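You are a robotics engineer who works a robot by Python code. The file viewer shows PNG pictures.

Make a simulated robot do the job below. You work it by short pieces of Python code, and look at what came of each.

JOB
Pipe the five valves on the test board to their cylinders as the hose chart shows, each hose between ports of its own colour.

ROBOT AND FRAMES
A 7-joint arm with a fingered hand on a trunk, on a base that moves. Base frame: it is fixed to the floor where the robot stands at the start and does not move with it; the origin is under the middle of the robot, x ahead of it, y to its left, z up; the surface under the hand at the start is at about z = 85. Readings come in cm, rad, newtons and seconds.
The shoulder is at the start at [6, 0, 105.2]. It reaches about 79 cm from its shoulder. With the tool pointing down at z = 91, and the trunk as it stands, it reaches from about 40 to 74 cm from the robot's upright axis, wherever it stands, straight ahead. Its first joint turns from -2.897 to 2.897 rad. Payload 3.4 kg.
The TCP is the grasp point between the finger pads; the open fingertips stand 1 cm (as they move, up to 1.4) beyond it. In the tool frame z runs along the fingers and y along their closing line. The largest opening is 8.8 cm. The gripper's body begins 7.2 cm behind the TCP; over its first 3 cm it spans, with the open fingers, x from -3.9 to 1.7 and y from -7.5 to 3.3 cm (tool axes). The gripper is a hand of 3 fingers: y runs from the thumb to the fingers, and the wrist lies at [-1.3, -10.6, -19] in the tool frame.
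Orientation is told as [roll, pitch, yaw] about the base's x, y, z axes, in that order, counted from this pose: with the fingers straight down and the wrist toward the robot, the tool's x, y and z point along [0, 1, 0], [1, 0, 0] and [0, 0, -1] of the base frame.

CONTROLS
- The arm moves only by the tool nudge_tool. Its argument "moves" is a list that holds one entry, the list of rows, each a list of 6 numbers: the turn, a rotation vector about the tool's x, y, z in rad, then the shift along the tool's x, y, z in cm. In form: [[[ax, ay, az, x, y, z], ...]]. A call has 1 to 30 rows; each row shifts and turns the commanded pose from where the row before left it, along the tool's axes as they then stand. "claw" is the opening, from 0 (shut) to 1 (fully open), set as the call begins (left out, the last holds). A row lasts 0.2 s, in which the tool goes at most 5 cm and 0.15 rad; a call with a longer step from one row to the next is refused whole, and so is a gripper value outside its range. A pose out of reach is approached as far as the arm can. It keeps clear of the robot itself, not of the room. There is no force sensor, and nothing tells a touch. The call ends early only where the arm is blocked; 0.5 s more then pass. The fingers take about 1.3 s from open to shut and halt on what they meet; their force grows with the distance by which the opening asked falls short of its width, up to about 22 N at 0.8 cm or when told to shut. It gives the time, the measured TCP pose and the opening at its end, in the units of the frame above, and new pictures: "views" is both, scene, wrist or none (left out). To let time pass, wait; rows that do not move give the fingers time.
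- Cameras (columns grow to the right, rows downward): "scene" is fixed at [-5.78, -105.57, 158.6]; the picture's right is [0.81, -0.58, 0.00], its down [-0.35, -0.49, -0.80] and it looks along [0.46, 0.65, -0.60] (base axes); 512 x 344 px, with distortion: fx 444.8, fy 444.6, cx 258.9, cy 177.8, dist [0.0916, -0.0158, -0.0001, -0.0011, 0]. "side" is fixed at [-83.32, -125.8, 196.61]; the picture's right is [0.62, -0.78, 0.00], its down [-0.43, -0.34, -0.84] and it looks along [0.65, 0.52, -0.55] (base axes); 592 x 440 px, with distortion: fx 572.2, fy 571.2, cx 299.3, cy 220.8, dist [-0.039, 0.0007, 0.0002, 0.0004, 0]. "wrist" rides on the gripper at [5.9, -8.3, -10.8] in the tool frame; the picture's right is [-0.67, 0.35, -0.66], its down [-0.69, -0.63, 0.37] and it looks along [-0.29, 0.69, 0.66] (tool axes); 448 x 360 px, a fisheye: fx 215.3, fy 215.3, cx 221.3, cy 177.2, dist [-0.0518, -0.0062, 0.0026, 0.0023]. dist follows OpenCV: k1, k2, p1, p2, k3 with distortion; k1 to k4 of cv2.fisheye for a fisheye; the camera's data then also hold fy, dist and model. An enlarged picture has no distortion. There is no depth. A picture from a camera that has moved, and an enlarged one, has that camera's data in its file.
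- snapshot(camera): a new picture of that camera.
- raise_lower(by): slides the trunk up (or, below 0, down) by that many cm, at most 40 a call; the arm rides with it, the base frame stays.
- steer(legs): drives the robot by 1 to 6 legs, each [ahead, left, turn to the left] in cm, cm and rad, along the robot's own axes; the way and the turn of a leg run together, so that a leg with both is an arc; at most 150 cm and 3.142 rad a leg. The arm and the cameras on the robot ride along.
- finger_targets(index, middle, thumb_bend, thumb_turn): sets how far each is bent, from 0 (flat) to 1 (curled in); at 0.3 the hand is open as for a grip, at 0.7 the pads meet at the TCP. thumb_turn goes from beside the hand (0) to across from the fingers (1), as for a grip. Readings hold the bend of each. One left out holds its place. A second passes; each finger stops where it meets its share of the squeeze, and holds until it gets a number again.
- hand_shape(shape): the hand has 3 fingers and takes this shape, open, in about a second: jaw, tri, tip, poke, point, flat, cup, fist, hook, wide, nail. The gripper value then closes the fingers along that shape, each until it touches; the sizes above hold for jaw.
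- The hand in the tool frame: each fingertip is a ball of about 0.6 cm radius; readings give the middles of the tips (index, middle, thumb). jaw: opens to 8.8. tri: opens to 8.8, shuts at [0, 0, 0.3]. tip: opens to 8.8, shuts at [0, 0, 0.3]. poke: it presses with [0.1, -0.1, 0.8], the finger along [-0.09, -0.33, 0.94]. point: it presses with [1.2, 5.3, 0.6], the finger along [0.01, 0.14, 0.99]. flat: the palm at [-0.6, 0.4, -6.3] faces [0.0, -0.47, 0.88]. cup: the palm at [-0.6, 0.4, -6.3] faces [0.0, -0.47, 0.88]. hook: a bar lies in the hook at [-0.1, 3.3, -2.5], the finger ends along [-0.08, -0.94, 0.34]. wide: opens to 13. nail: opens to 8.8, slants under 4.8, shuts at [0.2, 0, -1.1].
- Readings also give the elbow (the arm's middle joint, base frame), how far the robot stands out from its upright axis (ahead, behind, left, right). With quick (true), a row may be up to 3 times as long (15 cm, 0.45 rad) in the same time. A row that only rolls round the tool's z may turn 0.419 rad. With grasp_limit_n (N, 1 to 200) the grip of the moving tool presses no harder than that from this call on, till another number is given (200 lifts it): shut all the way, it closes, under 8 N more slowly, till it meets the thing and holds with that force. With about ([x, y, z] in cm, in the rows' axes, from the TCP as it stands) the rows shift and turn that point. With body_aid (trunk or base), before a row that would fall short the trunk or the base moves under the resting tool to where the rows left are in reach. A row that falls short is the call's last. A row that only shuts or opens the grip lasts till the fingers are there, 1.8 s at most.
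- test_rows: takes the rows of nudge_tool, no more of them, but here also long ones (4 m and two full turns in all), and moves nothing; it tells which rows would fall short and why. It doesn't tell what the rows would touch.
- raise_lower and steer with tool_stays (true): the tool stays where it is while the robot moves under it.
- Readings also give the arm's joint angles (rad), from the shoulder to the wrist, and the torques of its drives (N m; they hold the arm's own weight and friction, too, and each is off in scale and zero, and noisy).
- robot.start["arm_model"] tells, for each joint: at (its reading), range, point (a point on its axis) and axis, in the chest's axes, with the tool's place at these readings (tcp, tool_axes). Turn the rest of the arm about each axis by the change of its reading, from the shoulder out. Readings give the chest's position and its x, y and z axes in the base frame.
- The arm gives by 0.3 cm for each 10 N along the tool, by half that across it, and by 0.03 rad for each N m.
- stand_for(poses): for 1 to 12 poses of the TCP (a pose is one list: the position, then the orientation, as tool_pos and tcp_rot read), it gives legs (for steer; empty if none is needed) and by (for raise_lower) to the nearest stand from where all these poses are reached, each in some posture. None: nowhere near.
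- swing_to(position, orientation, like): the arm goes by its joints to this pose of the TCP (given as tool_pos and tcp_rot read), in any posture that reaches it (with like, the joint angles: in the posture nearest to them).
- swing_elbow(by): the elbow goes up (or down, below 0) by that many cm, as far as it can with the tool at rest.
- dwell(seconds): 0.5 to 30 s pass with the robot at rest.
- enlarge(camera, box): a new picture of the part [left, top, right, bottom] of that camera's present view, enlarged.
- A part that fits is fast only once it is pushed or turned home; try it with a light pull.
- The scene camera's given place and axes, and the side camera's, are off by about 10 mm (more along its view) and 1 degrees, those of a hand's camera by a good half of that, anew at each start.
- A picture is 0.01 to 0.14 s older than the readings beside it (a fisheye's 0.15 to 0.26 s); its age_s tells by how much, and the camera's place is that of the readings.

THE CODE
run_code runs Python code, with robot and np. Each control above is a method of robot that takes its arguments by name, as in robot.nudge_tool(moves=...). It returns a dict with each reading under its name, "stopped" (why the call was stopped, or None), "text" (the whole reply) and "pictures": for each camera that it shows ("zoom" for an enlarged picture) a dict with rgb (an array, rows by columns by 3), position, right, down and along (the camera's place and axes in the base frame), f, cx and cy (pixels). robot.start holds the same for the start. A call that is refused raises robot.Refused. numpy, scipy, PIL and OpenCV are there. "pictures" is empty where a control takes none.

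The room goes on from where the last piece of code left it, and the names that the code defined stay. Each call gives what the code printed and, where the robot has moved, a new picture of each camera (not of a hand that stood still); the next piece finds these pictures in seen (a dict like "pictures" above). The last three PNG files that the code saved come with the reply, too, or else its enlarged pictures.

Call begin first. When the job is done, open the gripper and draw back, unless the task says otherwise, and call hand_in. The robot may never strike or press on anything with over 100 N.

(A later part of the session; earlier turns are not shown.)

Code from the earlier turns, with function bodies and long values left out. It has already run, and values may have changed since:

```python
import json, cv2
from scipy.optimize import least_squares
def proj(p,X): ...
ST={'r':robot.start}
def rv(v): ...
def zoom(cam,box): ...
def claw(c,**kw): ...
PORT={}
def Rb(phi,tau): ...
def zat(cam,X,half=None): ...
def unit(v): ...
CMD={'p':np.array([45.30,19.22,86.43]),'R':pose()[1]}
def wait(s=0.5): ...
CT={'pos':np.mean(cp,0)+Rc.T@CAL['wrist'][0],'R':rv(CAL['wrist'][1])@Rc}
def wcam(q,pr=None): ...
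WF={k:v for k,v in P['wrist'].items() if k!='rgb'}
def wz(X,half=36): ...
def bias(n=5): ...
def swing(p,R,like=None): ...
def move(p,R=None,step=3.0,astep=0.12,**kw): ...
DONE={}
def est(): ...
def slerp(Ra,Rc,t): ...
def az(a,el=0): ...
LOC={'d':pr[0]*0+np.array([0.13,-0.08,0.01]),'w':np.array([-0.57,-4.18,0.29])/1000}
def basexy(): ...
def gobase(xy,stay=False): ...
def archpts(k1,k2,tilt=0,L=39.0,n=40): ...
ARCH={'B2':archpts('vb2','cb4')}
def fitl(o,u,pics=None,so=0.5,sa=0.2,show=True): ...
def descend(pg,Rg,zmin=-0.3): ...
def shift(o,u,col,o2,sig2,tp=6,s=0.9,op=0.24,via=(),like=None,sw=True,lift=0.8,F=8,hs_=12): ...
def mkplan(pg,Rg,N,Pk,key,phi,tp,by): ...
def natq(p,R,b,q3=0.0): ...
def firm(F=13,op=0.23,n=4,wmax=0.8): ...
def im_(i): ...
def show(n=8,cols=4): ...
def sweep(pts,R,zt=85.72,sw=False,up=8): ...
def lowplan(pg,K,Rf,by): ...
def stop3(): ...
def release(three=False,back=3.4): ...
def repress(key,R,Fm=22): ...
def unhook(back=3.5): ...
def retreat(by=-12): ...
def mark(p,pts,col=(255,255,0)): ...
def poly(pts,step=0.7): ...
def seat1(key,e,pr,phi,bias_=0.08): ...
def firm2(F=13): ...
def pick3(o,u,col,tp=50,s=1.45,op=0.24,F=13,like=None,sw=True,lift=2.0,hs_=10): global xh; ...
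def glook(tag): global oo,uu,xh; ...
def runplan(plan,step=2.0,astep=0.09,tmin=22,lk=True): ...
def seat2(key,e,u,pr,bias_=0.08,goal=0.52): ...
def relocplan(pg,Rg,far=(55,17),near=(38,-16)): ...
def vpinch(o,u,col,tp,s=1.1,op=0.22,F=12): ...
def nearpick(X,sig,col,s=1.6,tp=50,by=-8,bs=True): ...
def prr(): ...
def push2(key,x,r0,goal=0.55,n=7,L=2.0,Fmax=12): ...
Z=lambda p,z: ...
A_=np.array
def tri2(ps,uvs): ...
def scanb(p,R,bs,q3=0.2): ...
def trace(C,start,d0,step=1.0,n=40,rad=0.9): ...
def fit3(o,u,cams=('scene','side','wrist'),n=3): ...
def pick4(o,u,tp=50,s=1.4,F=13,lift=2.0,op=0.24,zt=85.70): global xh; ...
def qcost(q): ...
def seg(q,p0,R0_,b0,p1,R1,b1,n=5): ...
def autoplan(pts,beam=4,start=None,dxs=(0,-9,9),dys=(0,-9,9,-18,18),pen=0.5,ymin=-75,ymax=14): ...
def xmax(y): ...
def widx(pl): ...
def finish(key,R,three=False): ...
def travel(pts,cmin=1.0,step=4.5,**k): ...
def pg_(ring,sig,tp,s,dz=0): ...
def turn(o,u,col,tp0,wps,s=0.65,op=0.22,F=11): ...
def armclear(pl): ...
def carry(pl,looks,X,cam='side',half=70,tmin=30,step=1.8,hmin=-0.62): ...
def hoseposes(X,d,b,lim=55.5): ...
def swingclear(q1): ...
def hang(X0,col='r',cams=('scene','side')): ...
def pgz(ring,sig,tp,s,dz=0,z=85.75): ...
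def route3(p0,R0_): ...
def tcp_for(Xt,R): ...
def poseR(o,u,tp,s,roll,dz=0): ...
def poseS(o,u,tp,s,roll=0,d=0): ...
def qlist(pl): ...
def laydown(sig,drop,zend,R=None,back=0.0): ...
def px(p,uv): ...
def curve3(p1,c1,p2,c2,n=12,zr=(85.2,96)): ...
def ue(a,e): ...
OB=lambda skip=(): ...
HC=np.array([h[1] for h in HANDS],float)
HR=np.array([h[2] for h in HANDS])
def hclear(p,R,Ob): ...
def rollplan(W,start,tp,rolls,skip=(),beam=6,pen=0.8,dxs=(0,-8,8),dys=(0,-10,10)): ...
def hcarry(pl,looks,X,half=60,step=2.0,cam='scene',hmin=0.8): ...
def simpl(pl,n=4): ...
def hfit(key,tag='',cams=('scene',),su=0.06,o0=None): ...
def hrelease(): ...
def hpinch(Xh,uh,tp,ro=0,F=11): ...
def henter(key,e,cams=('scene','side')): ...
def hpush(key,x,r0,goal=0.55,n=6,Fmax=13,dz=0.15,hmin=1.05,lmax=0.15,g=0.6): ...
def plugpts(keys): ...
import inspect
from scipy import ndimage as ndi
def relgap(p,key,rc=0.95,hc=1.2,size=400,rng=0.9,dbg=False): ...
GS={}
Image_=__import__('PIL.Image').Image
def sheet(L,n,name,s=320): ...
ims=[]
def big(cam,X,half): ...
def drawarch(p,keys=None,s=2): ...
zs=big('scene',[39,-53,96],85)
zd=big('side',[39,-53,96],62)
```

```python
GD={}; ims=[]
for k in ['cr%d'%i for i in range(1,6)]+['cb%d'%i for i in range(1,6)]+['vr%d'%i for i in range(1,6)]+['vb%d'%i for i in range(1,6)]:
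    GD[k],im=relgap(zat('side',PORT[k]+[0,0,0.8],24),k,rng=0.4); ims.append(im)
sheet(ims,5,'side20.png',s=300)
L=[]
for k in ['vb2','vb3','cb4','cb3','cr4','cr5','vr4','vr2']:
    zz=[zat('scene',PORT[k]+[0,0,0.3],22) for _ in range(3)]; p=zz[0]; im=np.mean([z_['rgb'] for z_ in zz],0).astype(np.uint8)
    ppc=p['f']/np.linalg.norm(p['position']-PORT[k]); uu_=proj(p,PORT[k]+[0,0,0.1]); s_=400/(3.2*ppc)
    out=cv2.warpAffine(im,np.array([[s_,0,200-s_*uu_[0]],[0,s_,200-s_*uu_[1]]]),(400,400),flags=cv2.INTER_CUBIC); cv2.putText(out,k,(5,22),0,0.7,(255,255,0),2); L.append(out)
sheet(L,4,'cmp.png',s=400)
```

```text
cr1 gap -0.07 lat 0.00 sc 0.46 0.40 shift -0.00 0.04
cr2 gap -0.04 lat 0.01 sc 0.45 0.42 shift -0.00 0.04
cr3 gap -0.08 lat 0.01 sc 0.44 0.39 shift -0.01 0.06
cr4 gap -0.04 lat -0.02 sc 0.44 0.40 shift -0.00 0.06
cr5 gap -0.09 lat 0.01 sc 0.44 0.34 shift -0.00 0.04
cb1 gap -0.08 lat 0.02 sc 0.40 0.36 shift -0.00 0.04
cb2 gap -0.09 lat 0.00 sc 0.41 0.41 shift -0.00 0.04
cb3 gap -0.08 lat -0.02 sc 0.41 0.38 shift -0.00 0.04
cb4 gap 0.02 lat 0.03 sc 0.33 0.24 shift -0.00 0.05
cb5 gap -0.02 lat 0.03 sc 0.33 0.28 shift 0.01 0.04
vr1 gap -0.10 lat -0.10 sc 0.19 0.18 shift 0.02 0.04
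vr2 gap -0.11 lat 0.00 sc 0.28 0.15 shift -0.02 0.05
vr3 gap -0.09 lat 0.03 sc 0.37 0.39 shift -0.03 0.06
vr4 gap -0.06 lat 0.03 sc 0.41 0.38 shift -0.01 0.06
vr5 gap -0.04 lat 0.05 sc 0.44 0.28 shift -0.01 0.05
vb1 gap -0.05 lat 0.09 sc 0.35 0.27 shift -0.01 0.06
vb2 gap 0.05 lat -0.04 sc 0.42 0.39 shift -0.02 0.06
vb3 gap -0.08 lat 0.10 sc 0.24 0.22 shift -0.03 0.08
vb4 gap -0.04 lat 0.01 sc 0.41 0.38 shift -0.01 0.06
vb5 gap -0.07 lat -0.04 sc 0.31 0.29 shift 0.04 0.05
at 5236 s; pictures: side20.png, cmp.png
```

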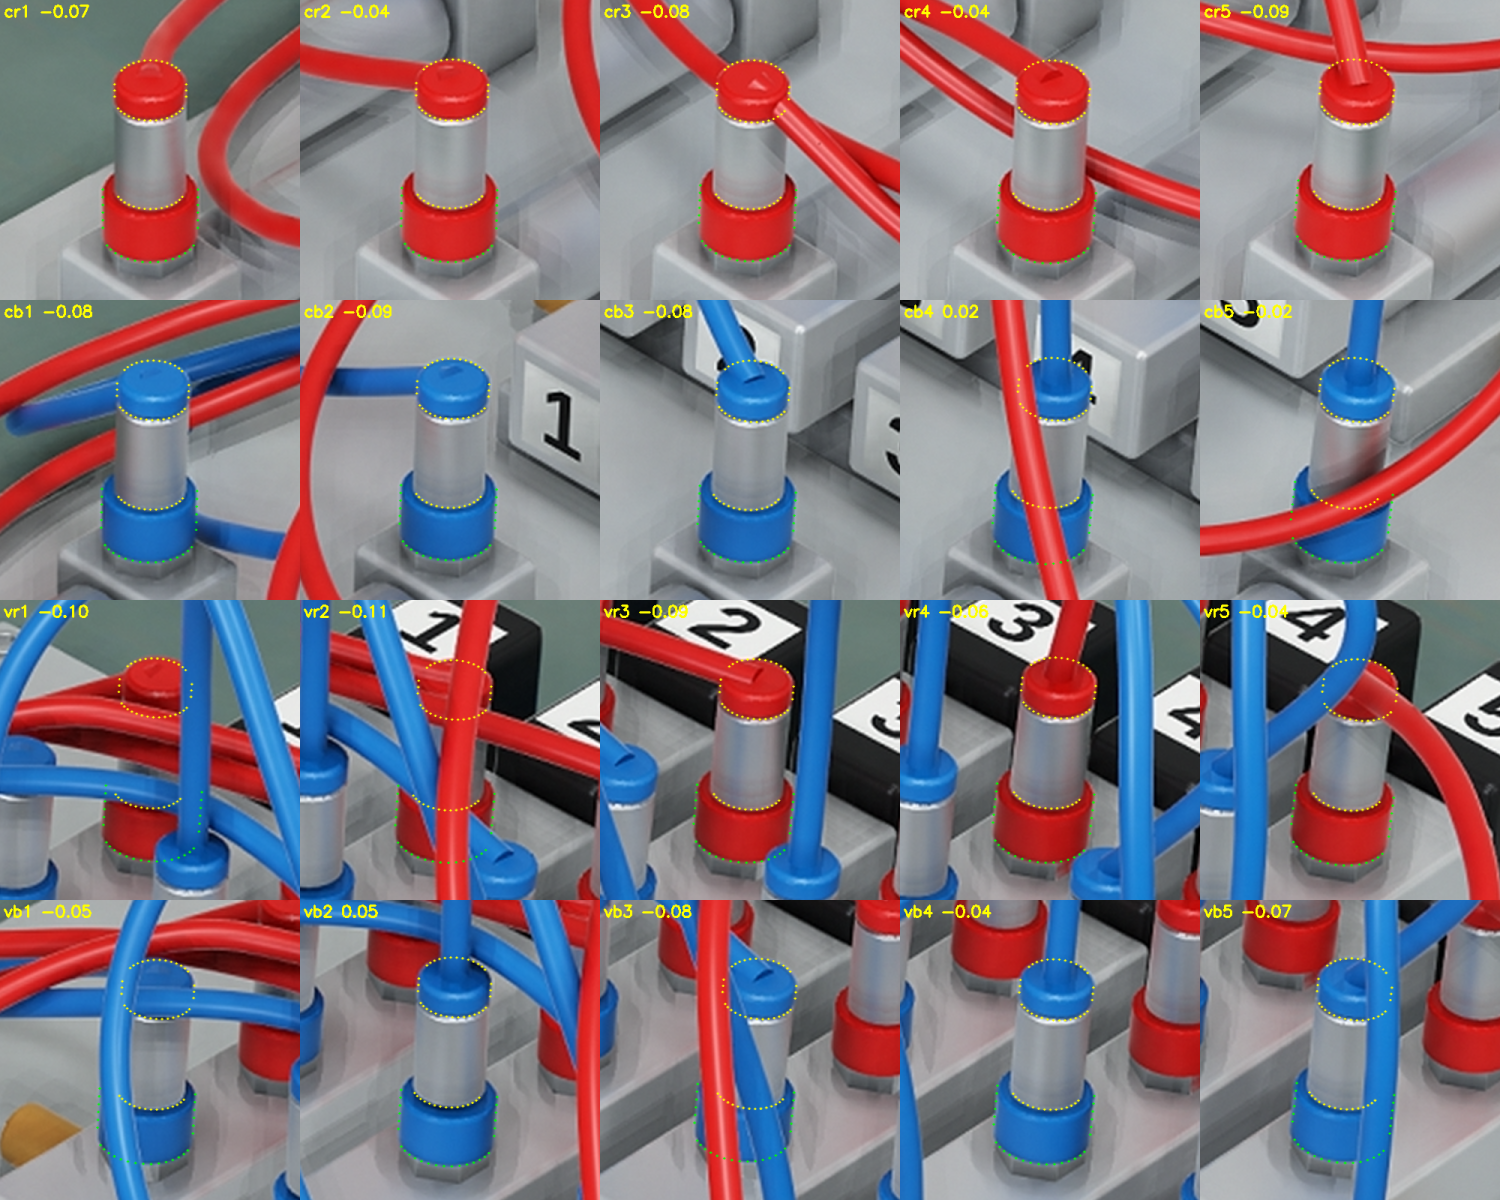

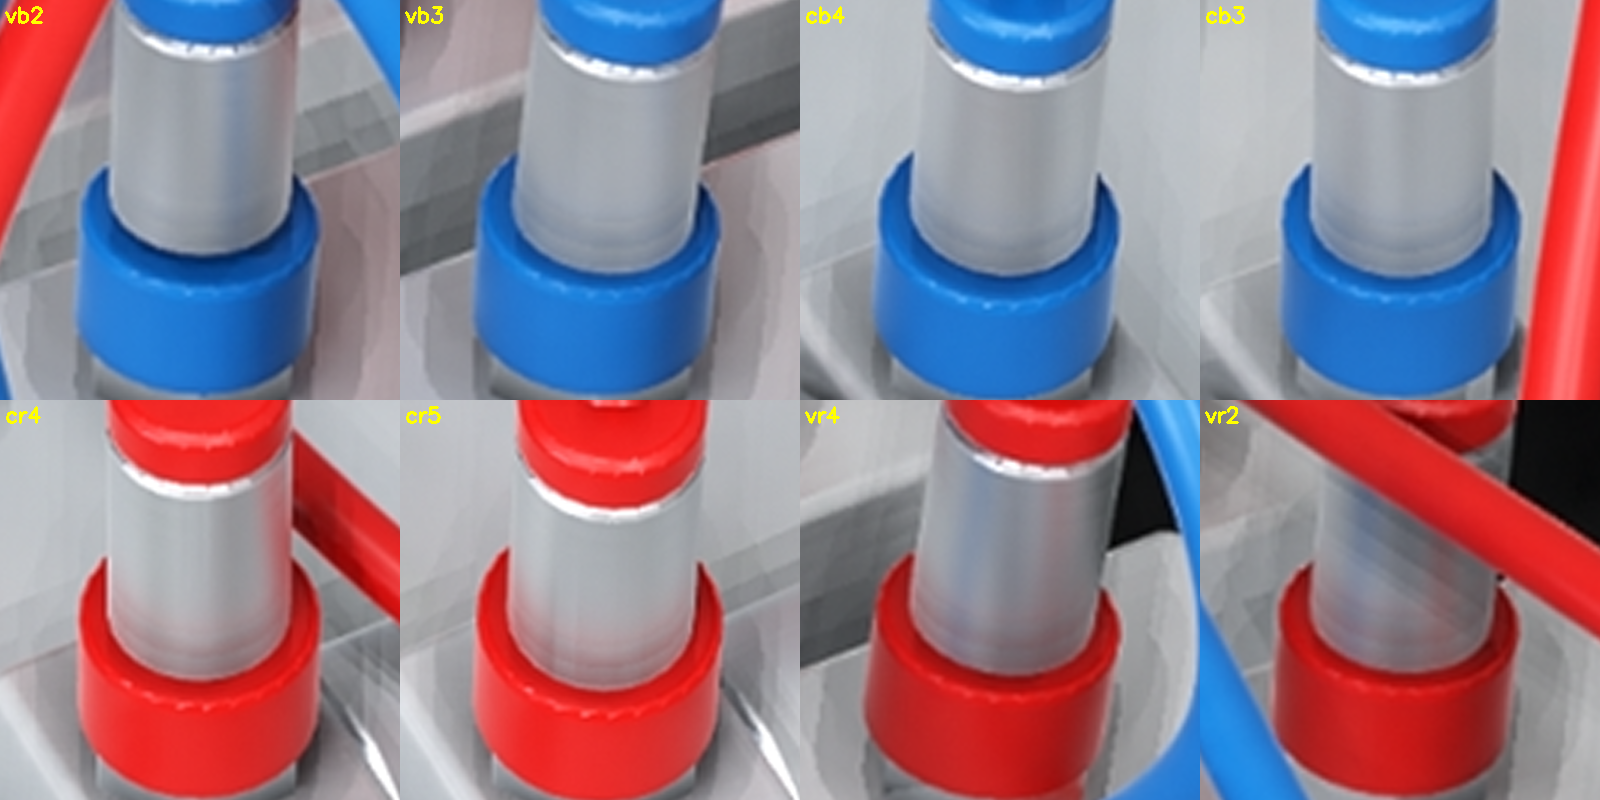

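```python
from scipy.interpolate import splprep, splev, BSpline
def hmask(p,col):
    im=p['rgb'].astype(np.float32)
    ch=(im[...,0]-0.5*(im[...,1]+im[...,2])) if col=='r' else (im[...,2]-im[...,0])
    return ch/(im.sum(2)/3+25)>0.45
def ridge(p,col):
    m=hmask(p,col); return ndi.gaussian_filter(ndi.distance_transform_edt(~m)-np.minimum(ndi.distance_transform_edt(m),0.3*p['f']/np.linalg.norm(p['position']-[40,-53,96])),0.8)
def resamp(C,n):
    s=np.r_[0,np.cumsum(np.linalg.norm(np.diff(C,axis=0),axis=1))]; t=np.linspace(0,s[-1],n); return np.c_[[np.interp(t,s,C[:,i]) for i in range(3)]].T
def fithose(C0,k1,k2,pics,nc=9,w0=0.02):
    col=k1[1]; a,b=PORT[k1]+[0,0,2.55],PORT[k2]+[0,0,2.55]
    if np.linalg.norm(C0[0]-a)>np.linalg.norm(C0[0]-b): C0=C0[::-1]
    C0=resamp(np.r_[[a],C0,[b]],60); kn=np.r_[[0]*3,np.linspace(0,1,nc-2),[1]*3]; Bm=BSpline.design_matrix(np.linspace(0,1,60),kn,3).toarray()
    c0=np.linalg.lstsq(Bm,C0,rcond=None)[0]; Ds=[ridge(p,col) for p in pics]; pp=[p['f']/np.linalg.norm(p['position']-[40,-53,96]) for p in pics]
    def cur(x): return Bm@np.r_[[a],x.reshape(-1,3),[b]]
    def f(x):
        C=cur(x); r=[]
        for p,D,s in zip(pics,Ds,pp):
            U=proj(p,C); ins=(U[:,0]>1)&(U[:,0]<D.shape[1]-2)&(U[:,1]>1)&(U[:,1]<D.shape[0]-2)
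            d=ndi.map_coordinates(D,[U[:,1],U[:,0]],order=1,mode='nearest')/s+0.3; r.append(ins*np.sqrt(np.log1p((d/0.35)**2))*np.sign(d))
        dl=np.linalg.norm(np.diff(C,axis=0),axis=1)
        return np.r_[np.concatenate(r),w0*(C-C0).ravel(),4*np.diff(C,3,axis=0).ravel(),2*(dl-dl.mean())]
    s=least_squares(f,c0[1:-1].ravel(),diff_step=None,x_scale=1.0,jac='2-point',max_nfev=60); C=cur(s.x)
    print(k1,k2,'len %.1f top %.1f rms %.2f moved %.1f'%(np.linalg.norm(np.diff(C,axis=0),axis=1).sum(),C[:,2].max(),np.sqrt((s.fun[:60*len(pics)]**2).mean()),np.linalg.norm(C-C0,axis=1).max())); return C
zs=big('scene',[39,-53,94],95); zd=big('side',[39,-53,95],70)
HZ={}
for nm,k1,k2 in [('B2','vb2','cb4'),('B5','vb5','cb3'),('B4','vb4','cb5'),('R1','vr4','cr5'),('R3','vr5','cr3'),('R2','vr2','cr4'),('B3','vb3','cb1')]:
    HZ[nm]=fithose(ARCH[nm],k1,k2,[zs,zd])
HZ['R5']=fithose(A_([[48.5,-50,95.3],[47,-44,95.5],[44,-39,95],[39,-35.5,94.3],[34,-35,93.6]]),'vr3','cr1',[zs,zd])
HZ['R4']=fithose(A_([[48,-41,94.3],[44,-36.5,93],[39,-35,91.5],[34,-37,91.5],[31,-40.5,92.3]]),'vr1','cr2',[zs,zd])
def drawh(p,H,s=1.5):
    im=cv2.resize(p['rgb'],None,fx=s,fy=s,interpolation=cv2.INTER_CUBIC)
    for k,Aa in H.items():
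        U=proj(p,Aa)*s+(s-1)/2
        for q_ in U: cv2.circle(im,(int(round(q_[0])),int(round(q_[1]))),1,(255,255,0),-1)
        cv2.putText(im,k,tuple(U[len(U)//2].astype(int)),0,0.5,(0,0,0),2)
    return im
a_=drawh(zs,HZ,2.0); b_=drawh(zd,HZ,a_.shape[0]/zd['rgb'].shape[0]); h_=min(a_.shape[0],b_.shape[0])
Image_.fromarray(np.hstack([a_[:h_],b_[:h_]])).save('a.png')
```

```text
vb2 cb4 len 42.3 top 110.5 rms 0.46 moved 5.0
vb5 cb3 len 39.0 top 103.7 rms 0.23 moved 6.0
vb4 cb5 len 39.3 top 109.3 rms 0.10 moved 3.6
vr4 cr5 len 38.9 top 105.3 rms 0.34 moved 1.6
vr5 cr3 len 39.9 top 96.7 rms 0.23 moved 7.8
vr2 cr4 len 44.3 top 94.4 rms 0.46 moved 5.8
vb3 cb1 len 31.6 top 95.6 rms 0.58 moved 6.1
vr3 cr1 len 39.4 top 94.8 rms 0.63 moved 7.1
vr1 cr2 len 40.2 top 94.4 rms 0.52 moved 6.6
at 5236 s; pictures: a.png
```

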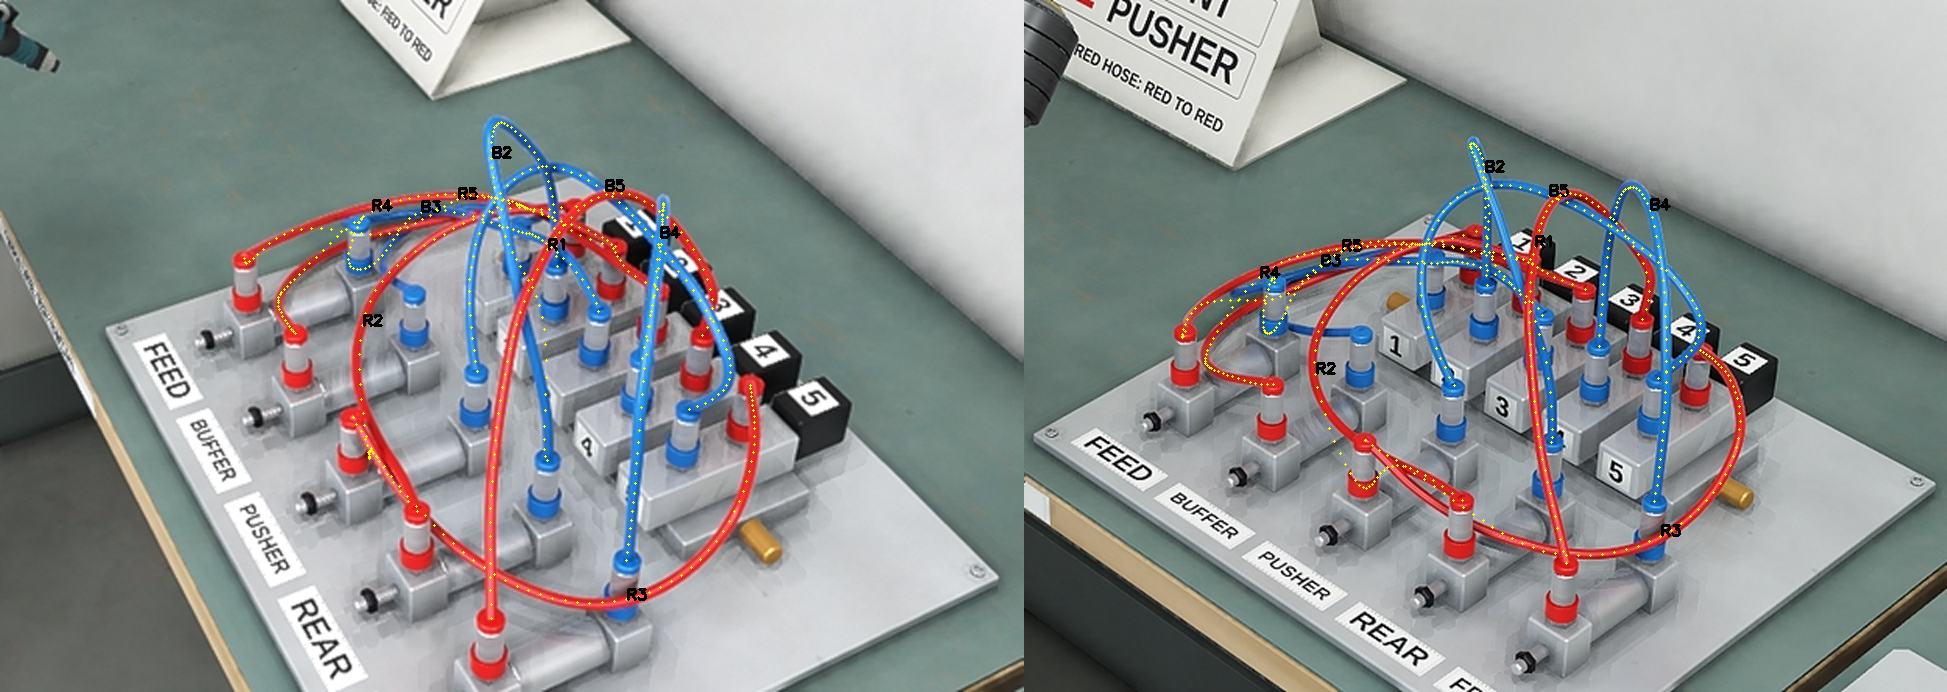

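```python
best=None
Dm=[ridge(p,'b') for p in (zs,zd)]
for tl in np.arange(-12,13,2):
    C=archpts('vb2','cb4',tl); e_=sum(np.minimum(ndi.map_coordinates(D,proj(p,C).T[::-1],order=1),8).mean() for p,D in zip((zs,zd),Dm))
    if best is None or e_<best[0]: best=(e_,tl,C)
print(best[:2]); HZ['B2']=fithose(best[2][1:-1],'vb2','cb4',[zs,zd],w0=0.15)
for k in ('B2','B5','B4','R1','R3'): ARCH[k]=HZ[k]
ARCH['R5']=HZ['R5']; ARCH['R4']=HZ['R4']; ARCH['R2b']=HZ['R2']; ARCH['B3b']=HZ['B3']
print(HZ['B2'][::5].round(1).tolist()); print(HZ['B5'][::5].round(1).tolist()); print(HZ['B4'][::5].round(1).tolist()); print(HZ['R1'][::5].round(1).tolist())
print(ARCH['plugs'][:,2].max(), ARCH['plugs'][:20].round(1).tolist())
a_=drawh(zs,HZ,2.0); b_=drawh(zd,HZ,a_.shape[0]/zd['rgb'].shape[0]); h_=min(a_.shape[0],b_.shape[0])
Image_.fromarray(np.hstack([a_[:h_,200:850],b_[:h_,100:800]])).save('a.png')
print(ST['r']['fingertips'],ST['r']['bend'])
```

```text
(np.float64(1.0680471158335165), np.int64(12))
vb2 cb4 len 39.4 top 110.0 rms 0.33 moved 1.4
[[45.4, -49.2, 94.4], [44.8, -49.3, 98.0], [44.2, -49.4, 101.4], [42.8, -49.7, 104.2], [40.8, -50.4, 106.8], [38.5, -51.5, 109.2], [36.6, -53.1, 110.0], [35.4, -55.2, 108.0], [34.9, -57.4, 104.7], [34.7, -59.1, 101.5], [35.0, -60.0, 98.5], [35.6, -60.1, 95.4]]
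[[43.5, -62.8, 94.4], [43.9, -64.6, 97.0], [43.4, -65.1, 100.0], [43.2, -63.3, 102.2], [43.3, -60.3, 103.4], [43.9, -57.1, 103.7], [44.3, -53.8, 103.6], [44.2, -50.4, 103.1], [43.3, -47.9, 101.6], [41.6, -46.9, 98.9], [39.7, -47.9, 96.2], [37.9, -50.3, 94.2]]
[[44.2, -58.3, 94.4], [45.0, -57.7, 97.5], [45.2, -57.7, 100.9], [44.5, -58.2, 104.0], [43.1, -59.4, 106.8], [41.1, -61.3, 108.7], [38.9, -63.5, 109.2], [36.6, -65.6, 108.0], [35.0, -67.1, 105.6], [34.3, -67.9, 102.4], [34.2, -68.1, 99.1], [34.3, -68.1, 95.7]]
[[48.3, -58.9, 94.4], [48.6, -58.7, 97.7], [47.9, -57.1, 100.5], [46.1, -55.8, 103.0], [43.5, -55.3, 104.7], [40.5, -55.8, 105.3], [37.5, -57.0, 104.8], [34.9, -58.4, 103.6], [32.7, -59.9, 101.7], [30.8, -61.6, 99.5], [29.1, -63.4, 97.2], [27.6, -65.3, 94.9]]
94.51882809024373 [[31.7, -36.0, 90.5], [31.3, -35.4, 90.5], [30.6, -35.4, 90.5], [30.3, -36.0, 90.5], [30.6, -36.6, 90.5], [31.3, -36.6, 90.5], [39.6, -37.1, 90.5], [39.6, -37.1, 91.8], [39.6, -37.1, 93.2], [39.2, -36.5, 90.5], [39.2, -36.5, 91.8], [39.2, -36.5, 93.2], [38.5, -36.5, 90.5], [38.5, -36.5, 91.8], [38.5, -36.5, 93.2], [38.2, -37.1, 90.5], [38.2, -37.1, 91.8], [38.2, -37.1, 93.2], [38.5, -37.7, 90.5], [38.5, -37.7, 91.8]]
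[[0.0, 1.48, 0.37], [-0.83, -0.25, -3.86], [-0.02, -1.63, 0.23]] [0.61, 0.93, 0.61, 1.0]
at 5236 s; pictures: a.png
```

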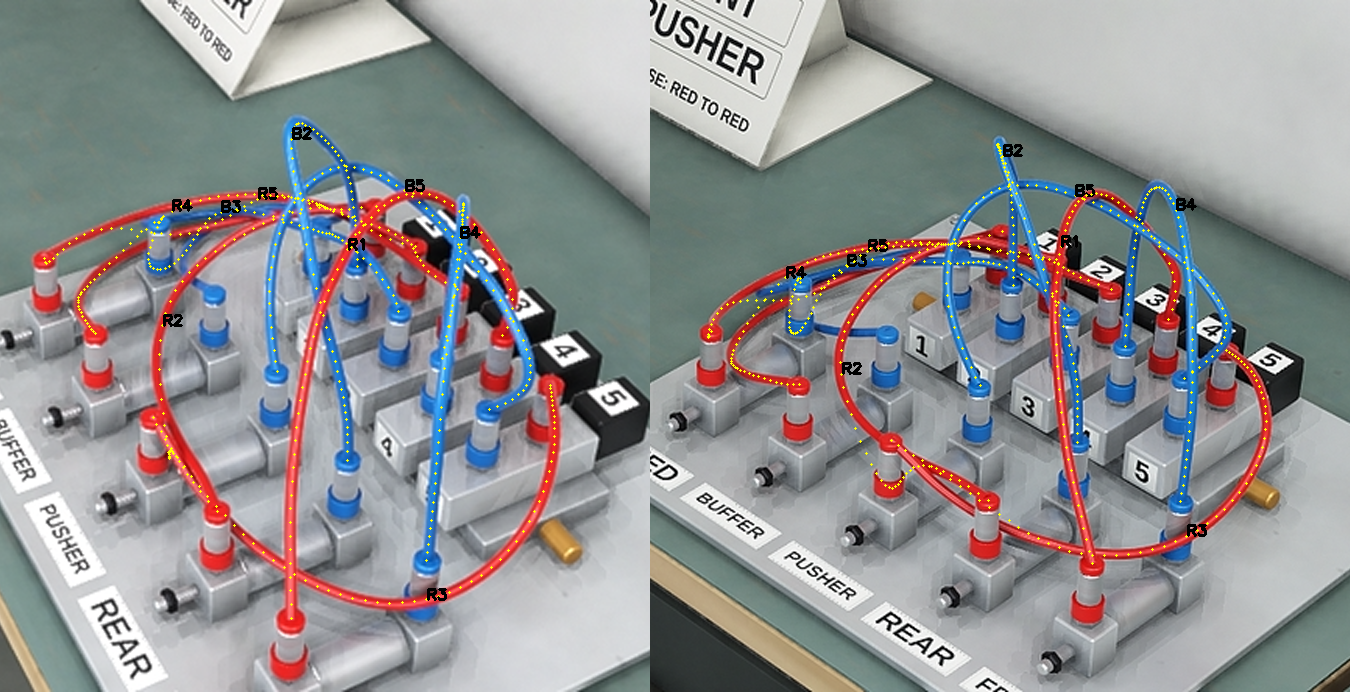

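```python
from scipy.spatial import cKDTree
PL=np.array([PORT[k]+[0.7*np.cos(a),0.7*np.sin(a),z] for k in PORT for a in np.arange(6)*np.pi/3 for z in (0,1.3,2.7)]); PLk=np.array([k for k in PORT for a in range(6) for z in range(3)])
ARCH['plugs']=PL
def obst(key):
    L=[PL[PLk!=key]]
    for k,v in ARCH.items():
        if k in ('plugs',): continue
        m=np.linalg.norm(v-(PORT[key]+[0,0,2.7]),axis=1)>1.8; L.append(v[m])
    return cKDTree(np.vstack(L))
HC2=np.r_[HC[:-1],[[0,1.45,0.3],[0,-1.6,0.2],[0,-2.5,-1.4],[-0.85,-0.25,-3.9],[-0.9,1.8,-3.6],[5.2,-8.5,-12.1],[3.5,-8.9,-14.8]]]; HR2=np.r_[HR[:-1],0.7,0.7,0.85,0.8,0.9,1.3,1.4]
def hcl(p,R,Tr,full=False):
    d=Tr.query(p+HC2@R.T)[0]-HR2-0.3
    return (round(float(d.min()),1),int(d.argmin())) if full else d.min()
def ppose(key,phi,t,roll=0,up=0.45):
    R=Rb(phi,t); h=az(phi); R=rv(np.radians(roll)*h)@R; return PORT[key]+[0,0,2.7+up]-R@A_([0.05,0,0.28]),R
CAND={}
for key in ['vb2','cb4','cb5','cr4','vr5','vb4','cr2','vr4','vb1']:
    Tr=obst(key); out=[]
    for phi in range(-150,151,10):
        for t in (20,30,40,50,60,70):
            p,R=ppose(key,phi,t); h=az(phi)
            c0=hcl(p,R,Tr); 
            if c0<-0.6: continue
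            c1=min(hcl(p+[0,0,0.6]-h*d,R,Tr) for d in (0,1.5,3)); c2=min(hcl(p+[0,0,0.6]-h*3-R[:,2]*d,R,Tr) for d in (2,4,6,8,11,14))
            out.append((round(min(c0,c1,c2),1),round(c0,1),phi,t))
    out.sort(reverse=True); CAND[key]=out; print(key,[tuple(float(x) for x in o_) for o_ in out[:9]])
```

```text
vb2 [(0.1, 0.7, -110.0, 50.0), (0.1, 0.7, -110.0, 40.0), (0.1, 0.5, -110.0, 30.0), (0.0, 0.7, -100.0, 40.0), (0.0, 0.4, -110.0, 60.0), (-0.1, 0.3, -110.0, 20.0), (-0.1, 0.2, -100.0, 50.0), (-0.1, -0.1, -100.0, 30.0), (-0.2, 0.5, -120.0, 60.0)]
cb4 [(0.9, 1.3, -70.0, 40.0), (0.9, 1.3, -70.0, 30.0), (0.9, 1.3, -80.0, 40.0), (0.9, 1.3, -90.0, 40.0), (0.9, 1.1, -70.0, 20.0), (0.9, 1.0, -80.0, 30.0), (0.8, 1.3, -60.0, 30.0), (0.8, 1.2, -40.0, 30.0), (0.8, 1.2, -50.0, 40.0)]
cb5 [(0.2, 0.2, 30.0, 50.0), (0.2, 0.2, 30.0, 40.0), (0.2, 0.2, 30.0, 30.0), (0.1, 0.1, 30.0, 20.0), (0.1, 0.1, 20.0, 50.0), (0.1, 0.1, 20.0, 40.0), (0.0, 0.0, 60.0, 60.0), (-0.0, -0.0, 50.0, 60.0), (-0.0, -0.0, 40.0, 60.0)]
cr4 [(0.4, 1.2, -90.0, 30.0), (0.4, 1.2, -90.0, 20.0), (0.3, 1.2, -90.0, 70.0), (0.3, 1.2, -90.0, 60.0), (0.3, 1.2, -90.0, 50.0), (0.3, 1.2, -90.0, 40.0), (0.3, 1.2, -100.0, 60.0), (0.3, 1.2, -100.0, 50.0), (0.3, 1.2, -100.0, 40.0)]
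vr5 [(-0.3, -0.3, 110.0, 70.0), (-0.3, -0.3, 110.0, 60.0), (-0.4, -0.1, -150.0, 70.0), (-0.4, -0.2, 100.0, 50.0), (-0.4, -0.4, 150.0, 70.0), (-0.4, -0.4, 120.0, 70.0), (-0.4, -0.4, 120.0, 60.0), (-0.5, -0.5, 140.0, 70.0), (-0.5, -0.5, 130.0, 70.0)]
vb4 [(-0.1, 0.1, -50.0, 30.0), (-0.4, -0.1, -40.0, 30.0), (-0.6, -0.5, 150.0, 60.0), (-0.7, -0.4, 130.0, 50.0), (-0.8, 0.0, -60.0, 40.0), (-0.8, -0.1, 150.0, 50.0), (-0.9, -0.2, 140.0, 50.0), (-1.1, -0.6, 130.0, 60.0), (-1.2, 0.0, -60.0, 30.0)]
cr2 [(1.4, 1.8, -120.0, 70.0), (1.4, 1.8, -120.0, 60.0), (1.4, 1.8, -120.0, 50.0), (1.4, 1.8, -120.0, 40.0), (1.4, 1.6, -120.0, 30.0), (1.4, 1.4, 40.0, 50.0), (1.3, 1.7, -130.0, 70.0), (1.3, 1.7, -130.0, 60.0), (1.3, 1.7, -130.0, 50.0)]
vr4 [(0.4, 0.9, -150.0, 40.0), (0.4, 0.8, -140.0, 40.0), (0.4, 0.7, 120.0, 60.0), (0.4, 0.4, -150.0, 50.0), (0.3, 0.7, 110.0, 60.0), (0.3, 0.3, 100.0, 70.0), (0.3, 0.3, -140.0, 50.0), (0.2, 1.0, 110.0, 50.0), (0.2, 0.2, 120.0, 70.0)]
vb1 [(-0.0, -0.0, -40.0, 50.0), (-0.1, -0.1, -40.0, 60.0), (-0.2, -0.2, -30.0, 40.0), (-0.2, -0.2, -40.0, 40.0), (-0.3, 0.4, -130.0, 70.0), (-0.3, 0.2, -120.0, 70.0), (-0.3, 0.2, -130.0, 60.0), (-0.3, 0.1, -120.0, 60.0), (-0.3, -0.0, -50.0, 60.0)]
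at 5236 s; pictures: none, as the robot has not moved
```

```python
src=inspect.getsource(relgap).replace("print(key,'gap %.2f lat %.2f sc %.2f %.2f'%(bp-bc,ap-ac,sc,sp),'shift %.2f %.2f'%(ac,bc)); return","relgap.r=dict(Xc=X0+ac*e2+(bc-0.05)*ez,Xp=X0+ap*e2+bp*ez,sc=sc,sp=sp,lat=ap-ac)\n    if not dbg: print(key,'gap %.2f lat %.2f sc %.2f %.2f'%(bp-bc,ap-ac,sc,sp),'shift %.2f %.2f'%(ac,bc))\n    return")
exec(src)
def locate2(target,nk=6,verbose=True):
    "tool pose in the ports' frame, from the collars that the wrist camera sees"
    pe,Re=est(); p0,R0_=pe+LOC['d'],rv(LOC['w'])@Re; wf=wcam(WF,(p0,R0_)); obs={}
    U={k:proj(wf,v+[0,0,0.6]) for k,v in PORT.items()}
    U={k:v for k,v in U.items() if 30<v[0]<418 and 30<v[1]<335 and np.hypot(v[0]-221,v[1]-177)<185 and (PORT[k]-wf['position'])@wf['along']>3}
    for k in sorted(U,key=lambda k:np.linalg.norm(PORT[k]-PORT[target]))[:nk+4]:
        if len(obs)>=nk: break
        hf=int(np.clip(3.0*215/np.linalg.norm(PORT[k]-wf['position']),36,60)); c=np.clip(U[k],hf,[448-hf,360-hf]); z=wcam(zoom('wrist',[c[0]-hf,c[1]-hf,c[0]+hf,c[1]+hf]),(p0,R0_))
        g,im=relgap(z,k,rng=0.6,dbg=True); r=relgap.r
        if r['sc']>0.33 and abs(r['lat'])<0.1 and abs(g)<0.2: obs[k]=R0_.T@unit(r['Xc']-z['position'])
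        if k==target: ims.append(im); locate2.g=(g,r['sc'],r['sp'])
    ks=list(obs)
    if len(ks)==0: print('  no collars'); return p0,R0_,0
    X=np.array([PORT[k] for k in ks]); Dd=np.array([obs[k] for k in ks])
    def f(x):
        R=rv(x[3:])@R0_; c=(X-(p0+x[:3]+R@CT['pos']))@R; c/=np.linalg.norm(c,axis=1,keepdims=True)
        w=np.array([2.0 if k==target else 1.0 for k in ks])[:,None]
        return np.r_[(np.cross(c,Dd)*w).ravel()/0.0015,x[:3]/0.2,(x[3:]+LOC['w'])/0.004]
    s=least_squares(f,np.zeros(6),loss='soft_l1'); p,R=p0+s.x[:3],rv(s.x[3:])@R0_
    if len(ks)>=2: LOC['d']=p-pe; LOC['w']=LOC['w']+s.x[3:]
    if verbose: print('  locate2',ks,'d',(p-pe).round(2),'res',np.abs(s.fun[:-6]).max().round(1))
    return p,R,len(ks)
def pathcl(pl,Tr):
    p0,Ra=CMD['p'],CMD['R']; out=[]
    for s in pl:
        if s[0] is None: continue
        out.append(min(hcl(p0+(A_(s[0],float)-p0)*t,slerp(Ra,s[1],t),Tr,True) for t in np.linspace(0.05,1,20))); p0,Ra=A_(s[0],float),s[1]
    return out
key='vb2'; phi,t=-108,45; p,R=ppose(key,phi,t); h=az(phi); Tr=obst(key)
pa=p+[0,0,0.7]-3*h
pts=[(A_([33,-30,108.]),Rb(-35,48)),(A_([43,-35,107.]),Rb(-75,45)),(pa-10*R[:,2],R),(pa-4*R[:,2],R),(pa,R),(p,R)]
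print(CMD['p'],LOC); pl=autoplan(pts); qlist(pl); print(pathcl(pl,Tr)); armclear(pl)
```

```text
[ 22.33 -27.26 107.01] {'d': array([0.19, 0.08, 0.09]), 'w': array([ 0.,  0., -0.])}
plan cost 4.7 q [ 0.24  0.97 -0.08  1.17 -1.23  0.61  0.69] [0, (-15.6, 8.1), 2, (-6.6, -9.9), 4, (-15.6, -18.9), 6, 7, 8]
[-16. -10.] [ 33. -30. 108.] [ 0.86  0.14  0.2   1.99 -1.96 -0.73  0.42] 0.0 0.0
[-16.   8.] [ 33. -30. 108.] [ 1.    0.63  0.06  1.29 -2.16 -1.06  0.52] 0.0 0.0
[-16.   8.] [ 43. -35. 107.] [ 0.56  0.82 -0.26  1.05 -2.3  -0.43  1.33] 0.0 0.3
[ -7. -10.] [ 43. -35. 107.] [ 0.63  0.14  0.17  2.05 -2.1   0.04  1.07] 0.0 5.3
[ -7. -10.] [ 49. -39. 103.] [ 0.25  0.6  -0.08  1.53 -1.24  0.59  0.67] 0.0 3.7
[-16. -19.] [ 49. -39. 103.] [ 0.11  0.89  0.03  1.04 -1.11  0.89  0.54] 0.0 0.0
[-16. -19.] [ 47. -43.  99.] [ 0.16  0.92 -0.02  1.13 -1.17  0.75  0.63] 0.0 0.0
[-16. -19.] [ 46. -46.  96.] [ 0.19  0.96 -0.06  1.16 -1.21  0.67  0.69] 0.0 0.0
[-16. -19.] [ 45. -49.  95.] [ 0.24  0.97 -0.08  1.17 -1.23  0.61  0.69] 0.0 0.0
[(14.2, 13), (12.3, 13), (7.2, 13), (2.0, 12), (0.4, 13), (0.1, 13)]
forearm clear (11.0, 8)
at 5236 s; pictures: none, as the robot has not moved
```

```python
pw=A_([36,-27,111.])
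pl=autoplan([(pw,Rb(-20,48))],dxs=(0,),dys=(0,)); qlist(pl); print(pathcl(pl,Tr))
runplan(pl,step=4,astep=0.12,lk=False); gobase((-16,-19),True)
print(np.round(ST['r']['joint angles'],2),basexy())
ps=pa-15*R[:,2]; print(ps)
qs=natq(ps,R,basexy(),0.05); print([np.round(x,2).tolist() for x in qs])
for q_ in qs: swingclear(q_)
```

```text
plan cost 0.0 q [ 0.82  0.23  0.22  1.77 -2.12 -0.95  0.48] [0]
[-16. -10.] [ 36. -27. 111.] [ 0.82  0.23  0.22  1.77 -2.12 -0.95  0.48] 0.0 0.0
[(15.8, 13)]
base [-16.12, -18.85, -0.012] None
[ 0.67  0.07  0.28  1.97 -2.04 -0.77  0.54] [-16.12 -18.85]
[ 49.7  -36.06 106.51]
[[0.05, 0.91, 0.05, 0.88, -1.04, 1.02, 0.43], [0.05, 0.91, 0.05, 0.88, 2.1, -1.02, -2.71]]
swing clear (11.3, 'tips', 'R2') zmin 107
swing clear (11.3, 'tips', 'R2') zmin 107
at 5240 s; pictures: scene, wrist, side
```

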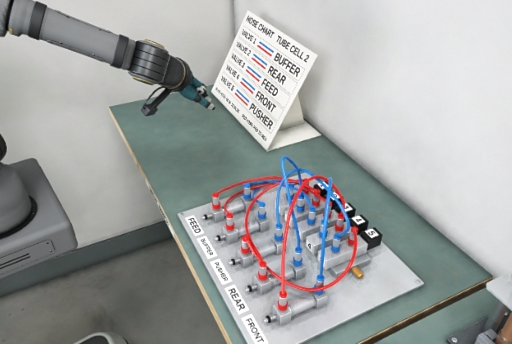

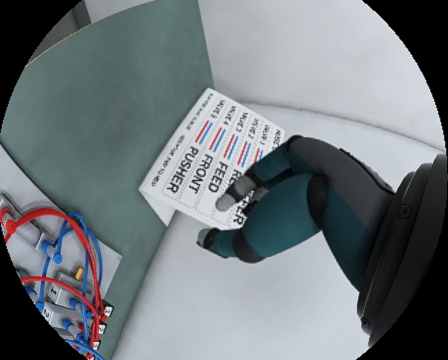

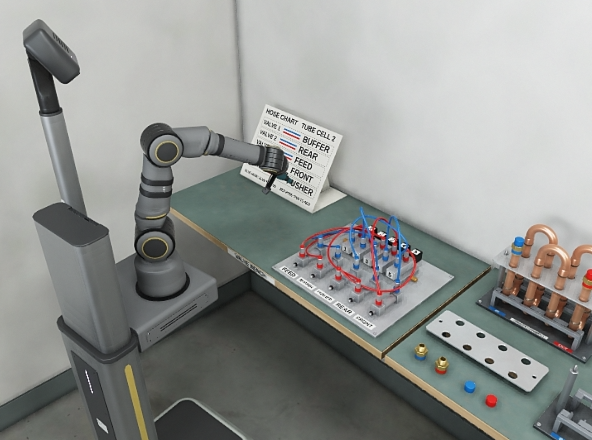

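```python
q_=qs[0]; swing(ps,R,like=q_); print(np.round(ST['r']['joint angles'],2))
move(pa-5*R[:,2],R,step=2.5); wait(); ims=[]
pr=locate2('vb2'); ims.append(zat('scene',PORT['vb2']+[0,2,5],45)); ims.append(zat('side',PORT['vb2']+[0,2,5],36)); ims.append(wz(PORT['vb2']+[0,0,3],80)); show()
```

```text
[ 0.04  0.91  0.02  0.88 -1.02  1.    0.43]
  locate2 ['vr3', 'cb2', 'cb3'] d [ 0.22  0.12 -0.03] res 0.6
at 5244 s; pictures: scene, wrist, side, a.png
```

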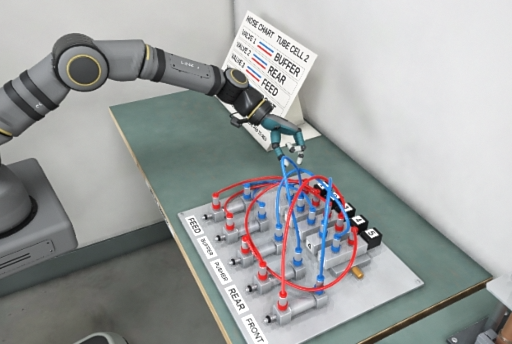

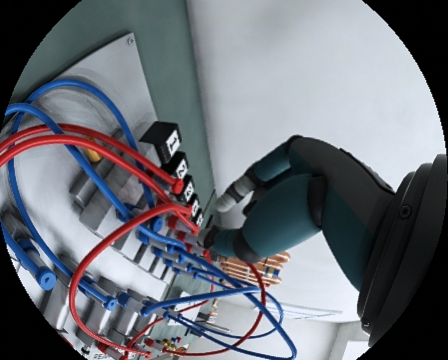

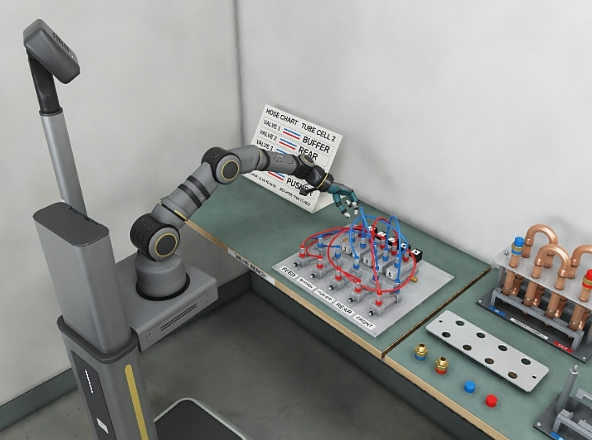

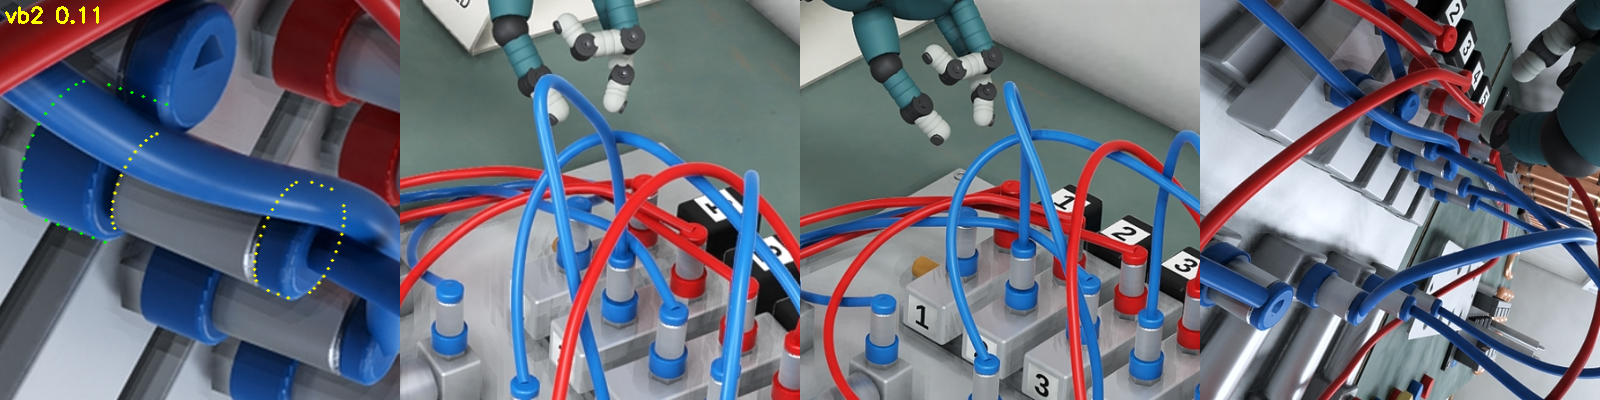

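```python
pr_=(pr[0],pr[1]); zw=wcam(wz(PORT['vb2']+[0,2,3],80),pr_); z1=zat('scene',PORT['vb2']+[0,2,3],35); z2=zat('side',PORT['vb2']+[0,2,3],28)
print(HZ['B3'][:26:2].round(1).tolist())
def dr(p,C,n=530):
    H,W=p['rgb'].shape[:2]; s=n/min(H,W); im=cv2.resize(p['rgb'],None,fx=s,fy=s,interpolation=cv2.INTER_CUBIC)
    for q_ in proj(p,C)*s+(s-1)/2: cv2.circle(im,(int(round(q_[0])),int(round(q_[1]))),2,(255,255,0),-1)
    x0=(im.shape[1]-n)//2; y0=(im.shape[0]-n)//2; return im[y0:y0+n,x0:x0+n]
C=np.r_[HZ['B3'][:26],HZ['B2'][:12]]
Image_.fromarray(np.hstack([dr(p_,C) for p_ in (zw,z1,z2)])).save('a.png')
```

```text
[[44.8, -53.7, 94.4], [45.2, -52.7, 94.7], [45.3, -51.6, 95.1], [45.3, -50.4, 95.4], [45.3, -49.2, 95.6], [45.3, -48.1, 95.6], [45.5, -47.2, 95.3], [45.8, -46.2, 94.8], [46.1, -45.3, 94.2], [46.2, -44.4, 93.6], [46.2, -43.3, 93.2], [45.9, -42.0, 93.0], [45.4, -40.7, 92.8]]
at 5244 s; pictures: a.png
```

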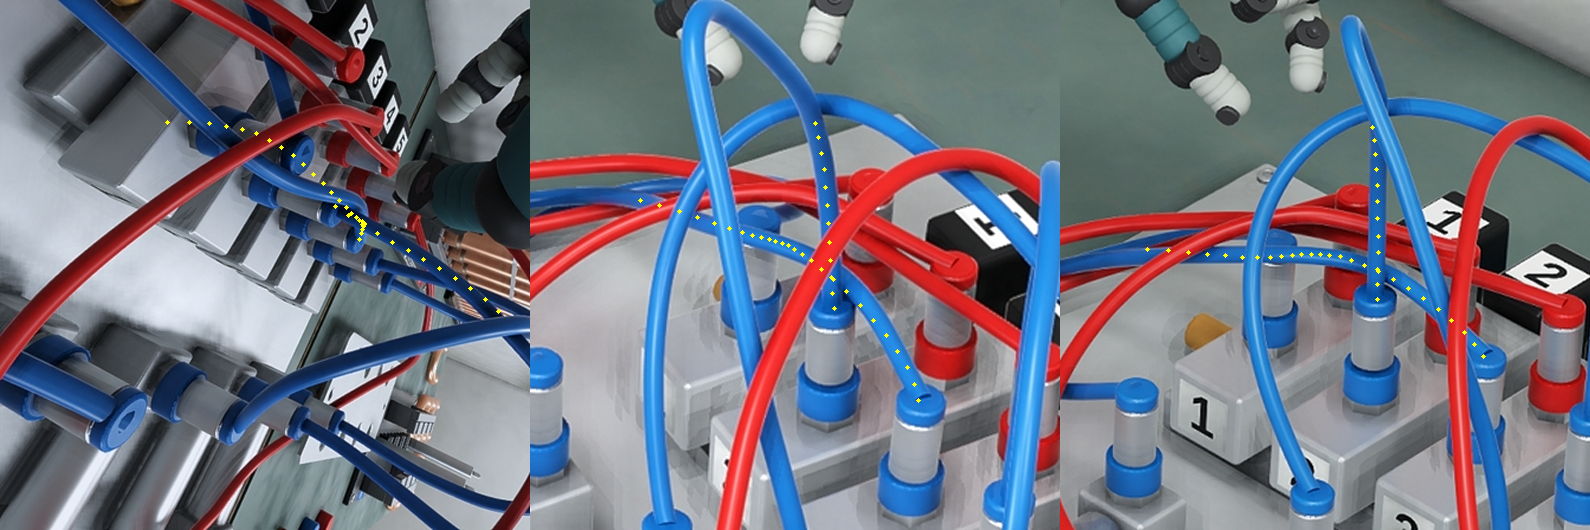

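```python
def tipto(X,R,step=1.0):
    "middle between the two tips to X (ports' frame)"
    T_=np.array(ST['r']['fingertips'])[[0,2]].mean(0); return move(A_(X,float)-LOC['d']-R@T_-bias(3),R,step=step)
top=PORT['vb2']+[0,0,2.7]; y_=R[:,1]
tipto(top+[0,0,2.2]-3*h-0.2*y_,R,1.5); wait(); ims=[]
pr=locate2('vb2'); ims=[]
tipto(top+[0,0,2.1]-0.2*y_-0.1*h,R,0.8); wait()
def views(X,a=24,b=20,c=50): ims.extend([zat('scene',X,a),zat('side',X,b),wz(X,c)])
views(top+[0,0,0.8]); show()
```

```text
locate2 ['cb2'] d [ 0.19  0.13 -0.02] res 0.0
at 5248 s; pictures: scene, wrist, side, a.png
```

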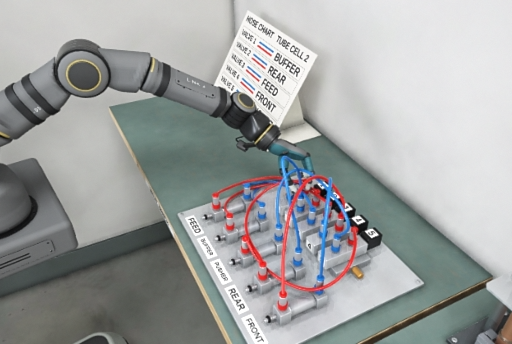

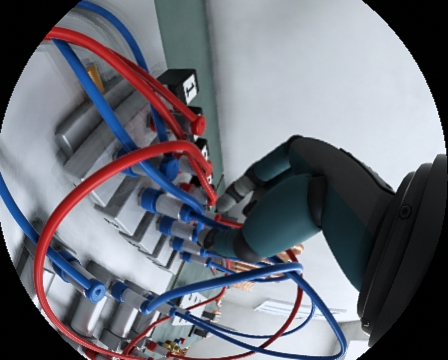

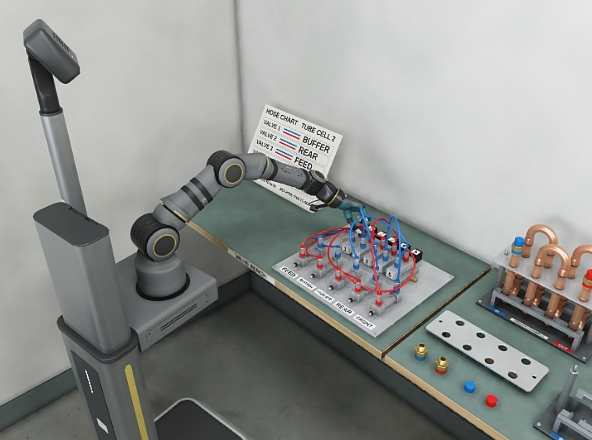

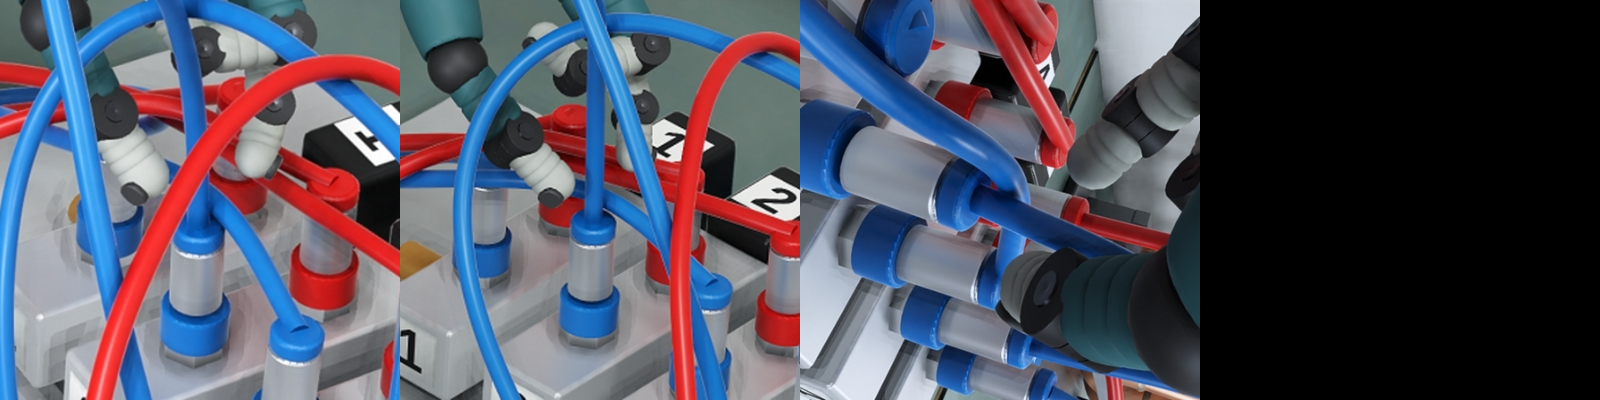

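```python
ims=[]; pr=locate2('vb2'); ims=[]
claw(0.06,grasp_limit_n=20); wait(); print(ST['r']['fingertips'],ST['r']['width'])
tipto(top+[0,0,1.9]+0.4*y_-0.1*h,R,0.5); tipto(top+[0,0,1.1]+0.4*y_-0.1*h,R,0.3); wait(); print(ST['r']['fingertips'])
views(top+[0,0,0.3],20,16,40); show()
```

```text
locate2 ['vb2', 'vb3', 'cb3'] d [ 0.22  0.21 -0.04] res 0.4
[[0.14, 0.48, 0.25], [-0.7, -0.28, -4.61], [-0.05, -1.01, 0.12]] 0.53
[[0.18, 0.77, 0.24], [-0.71, -0.29, -4.03], [-0.35, -0.89, 0.2]]
at 5252 s; pictures: scene, wrist, side, a.png
```

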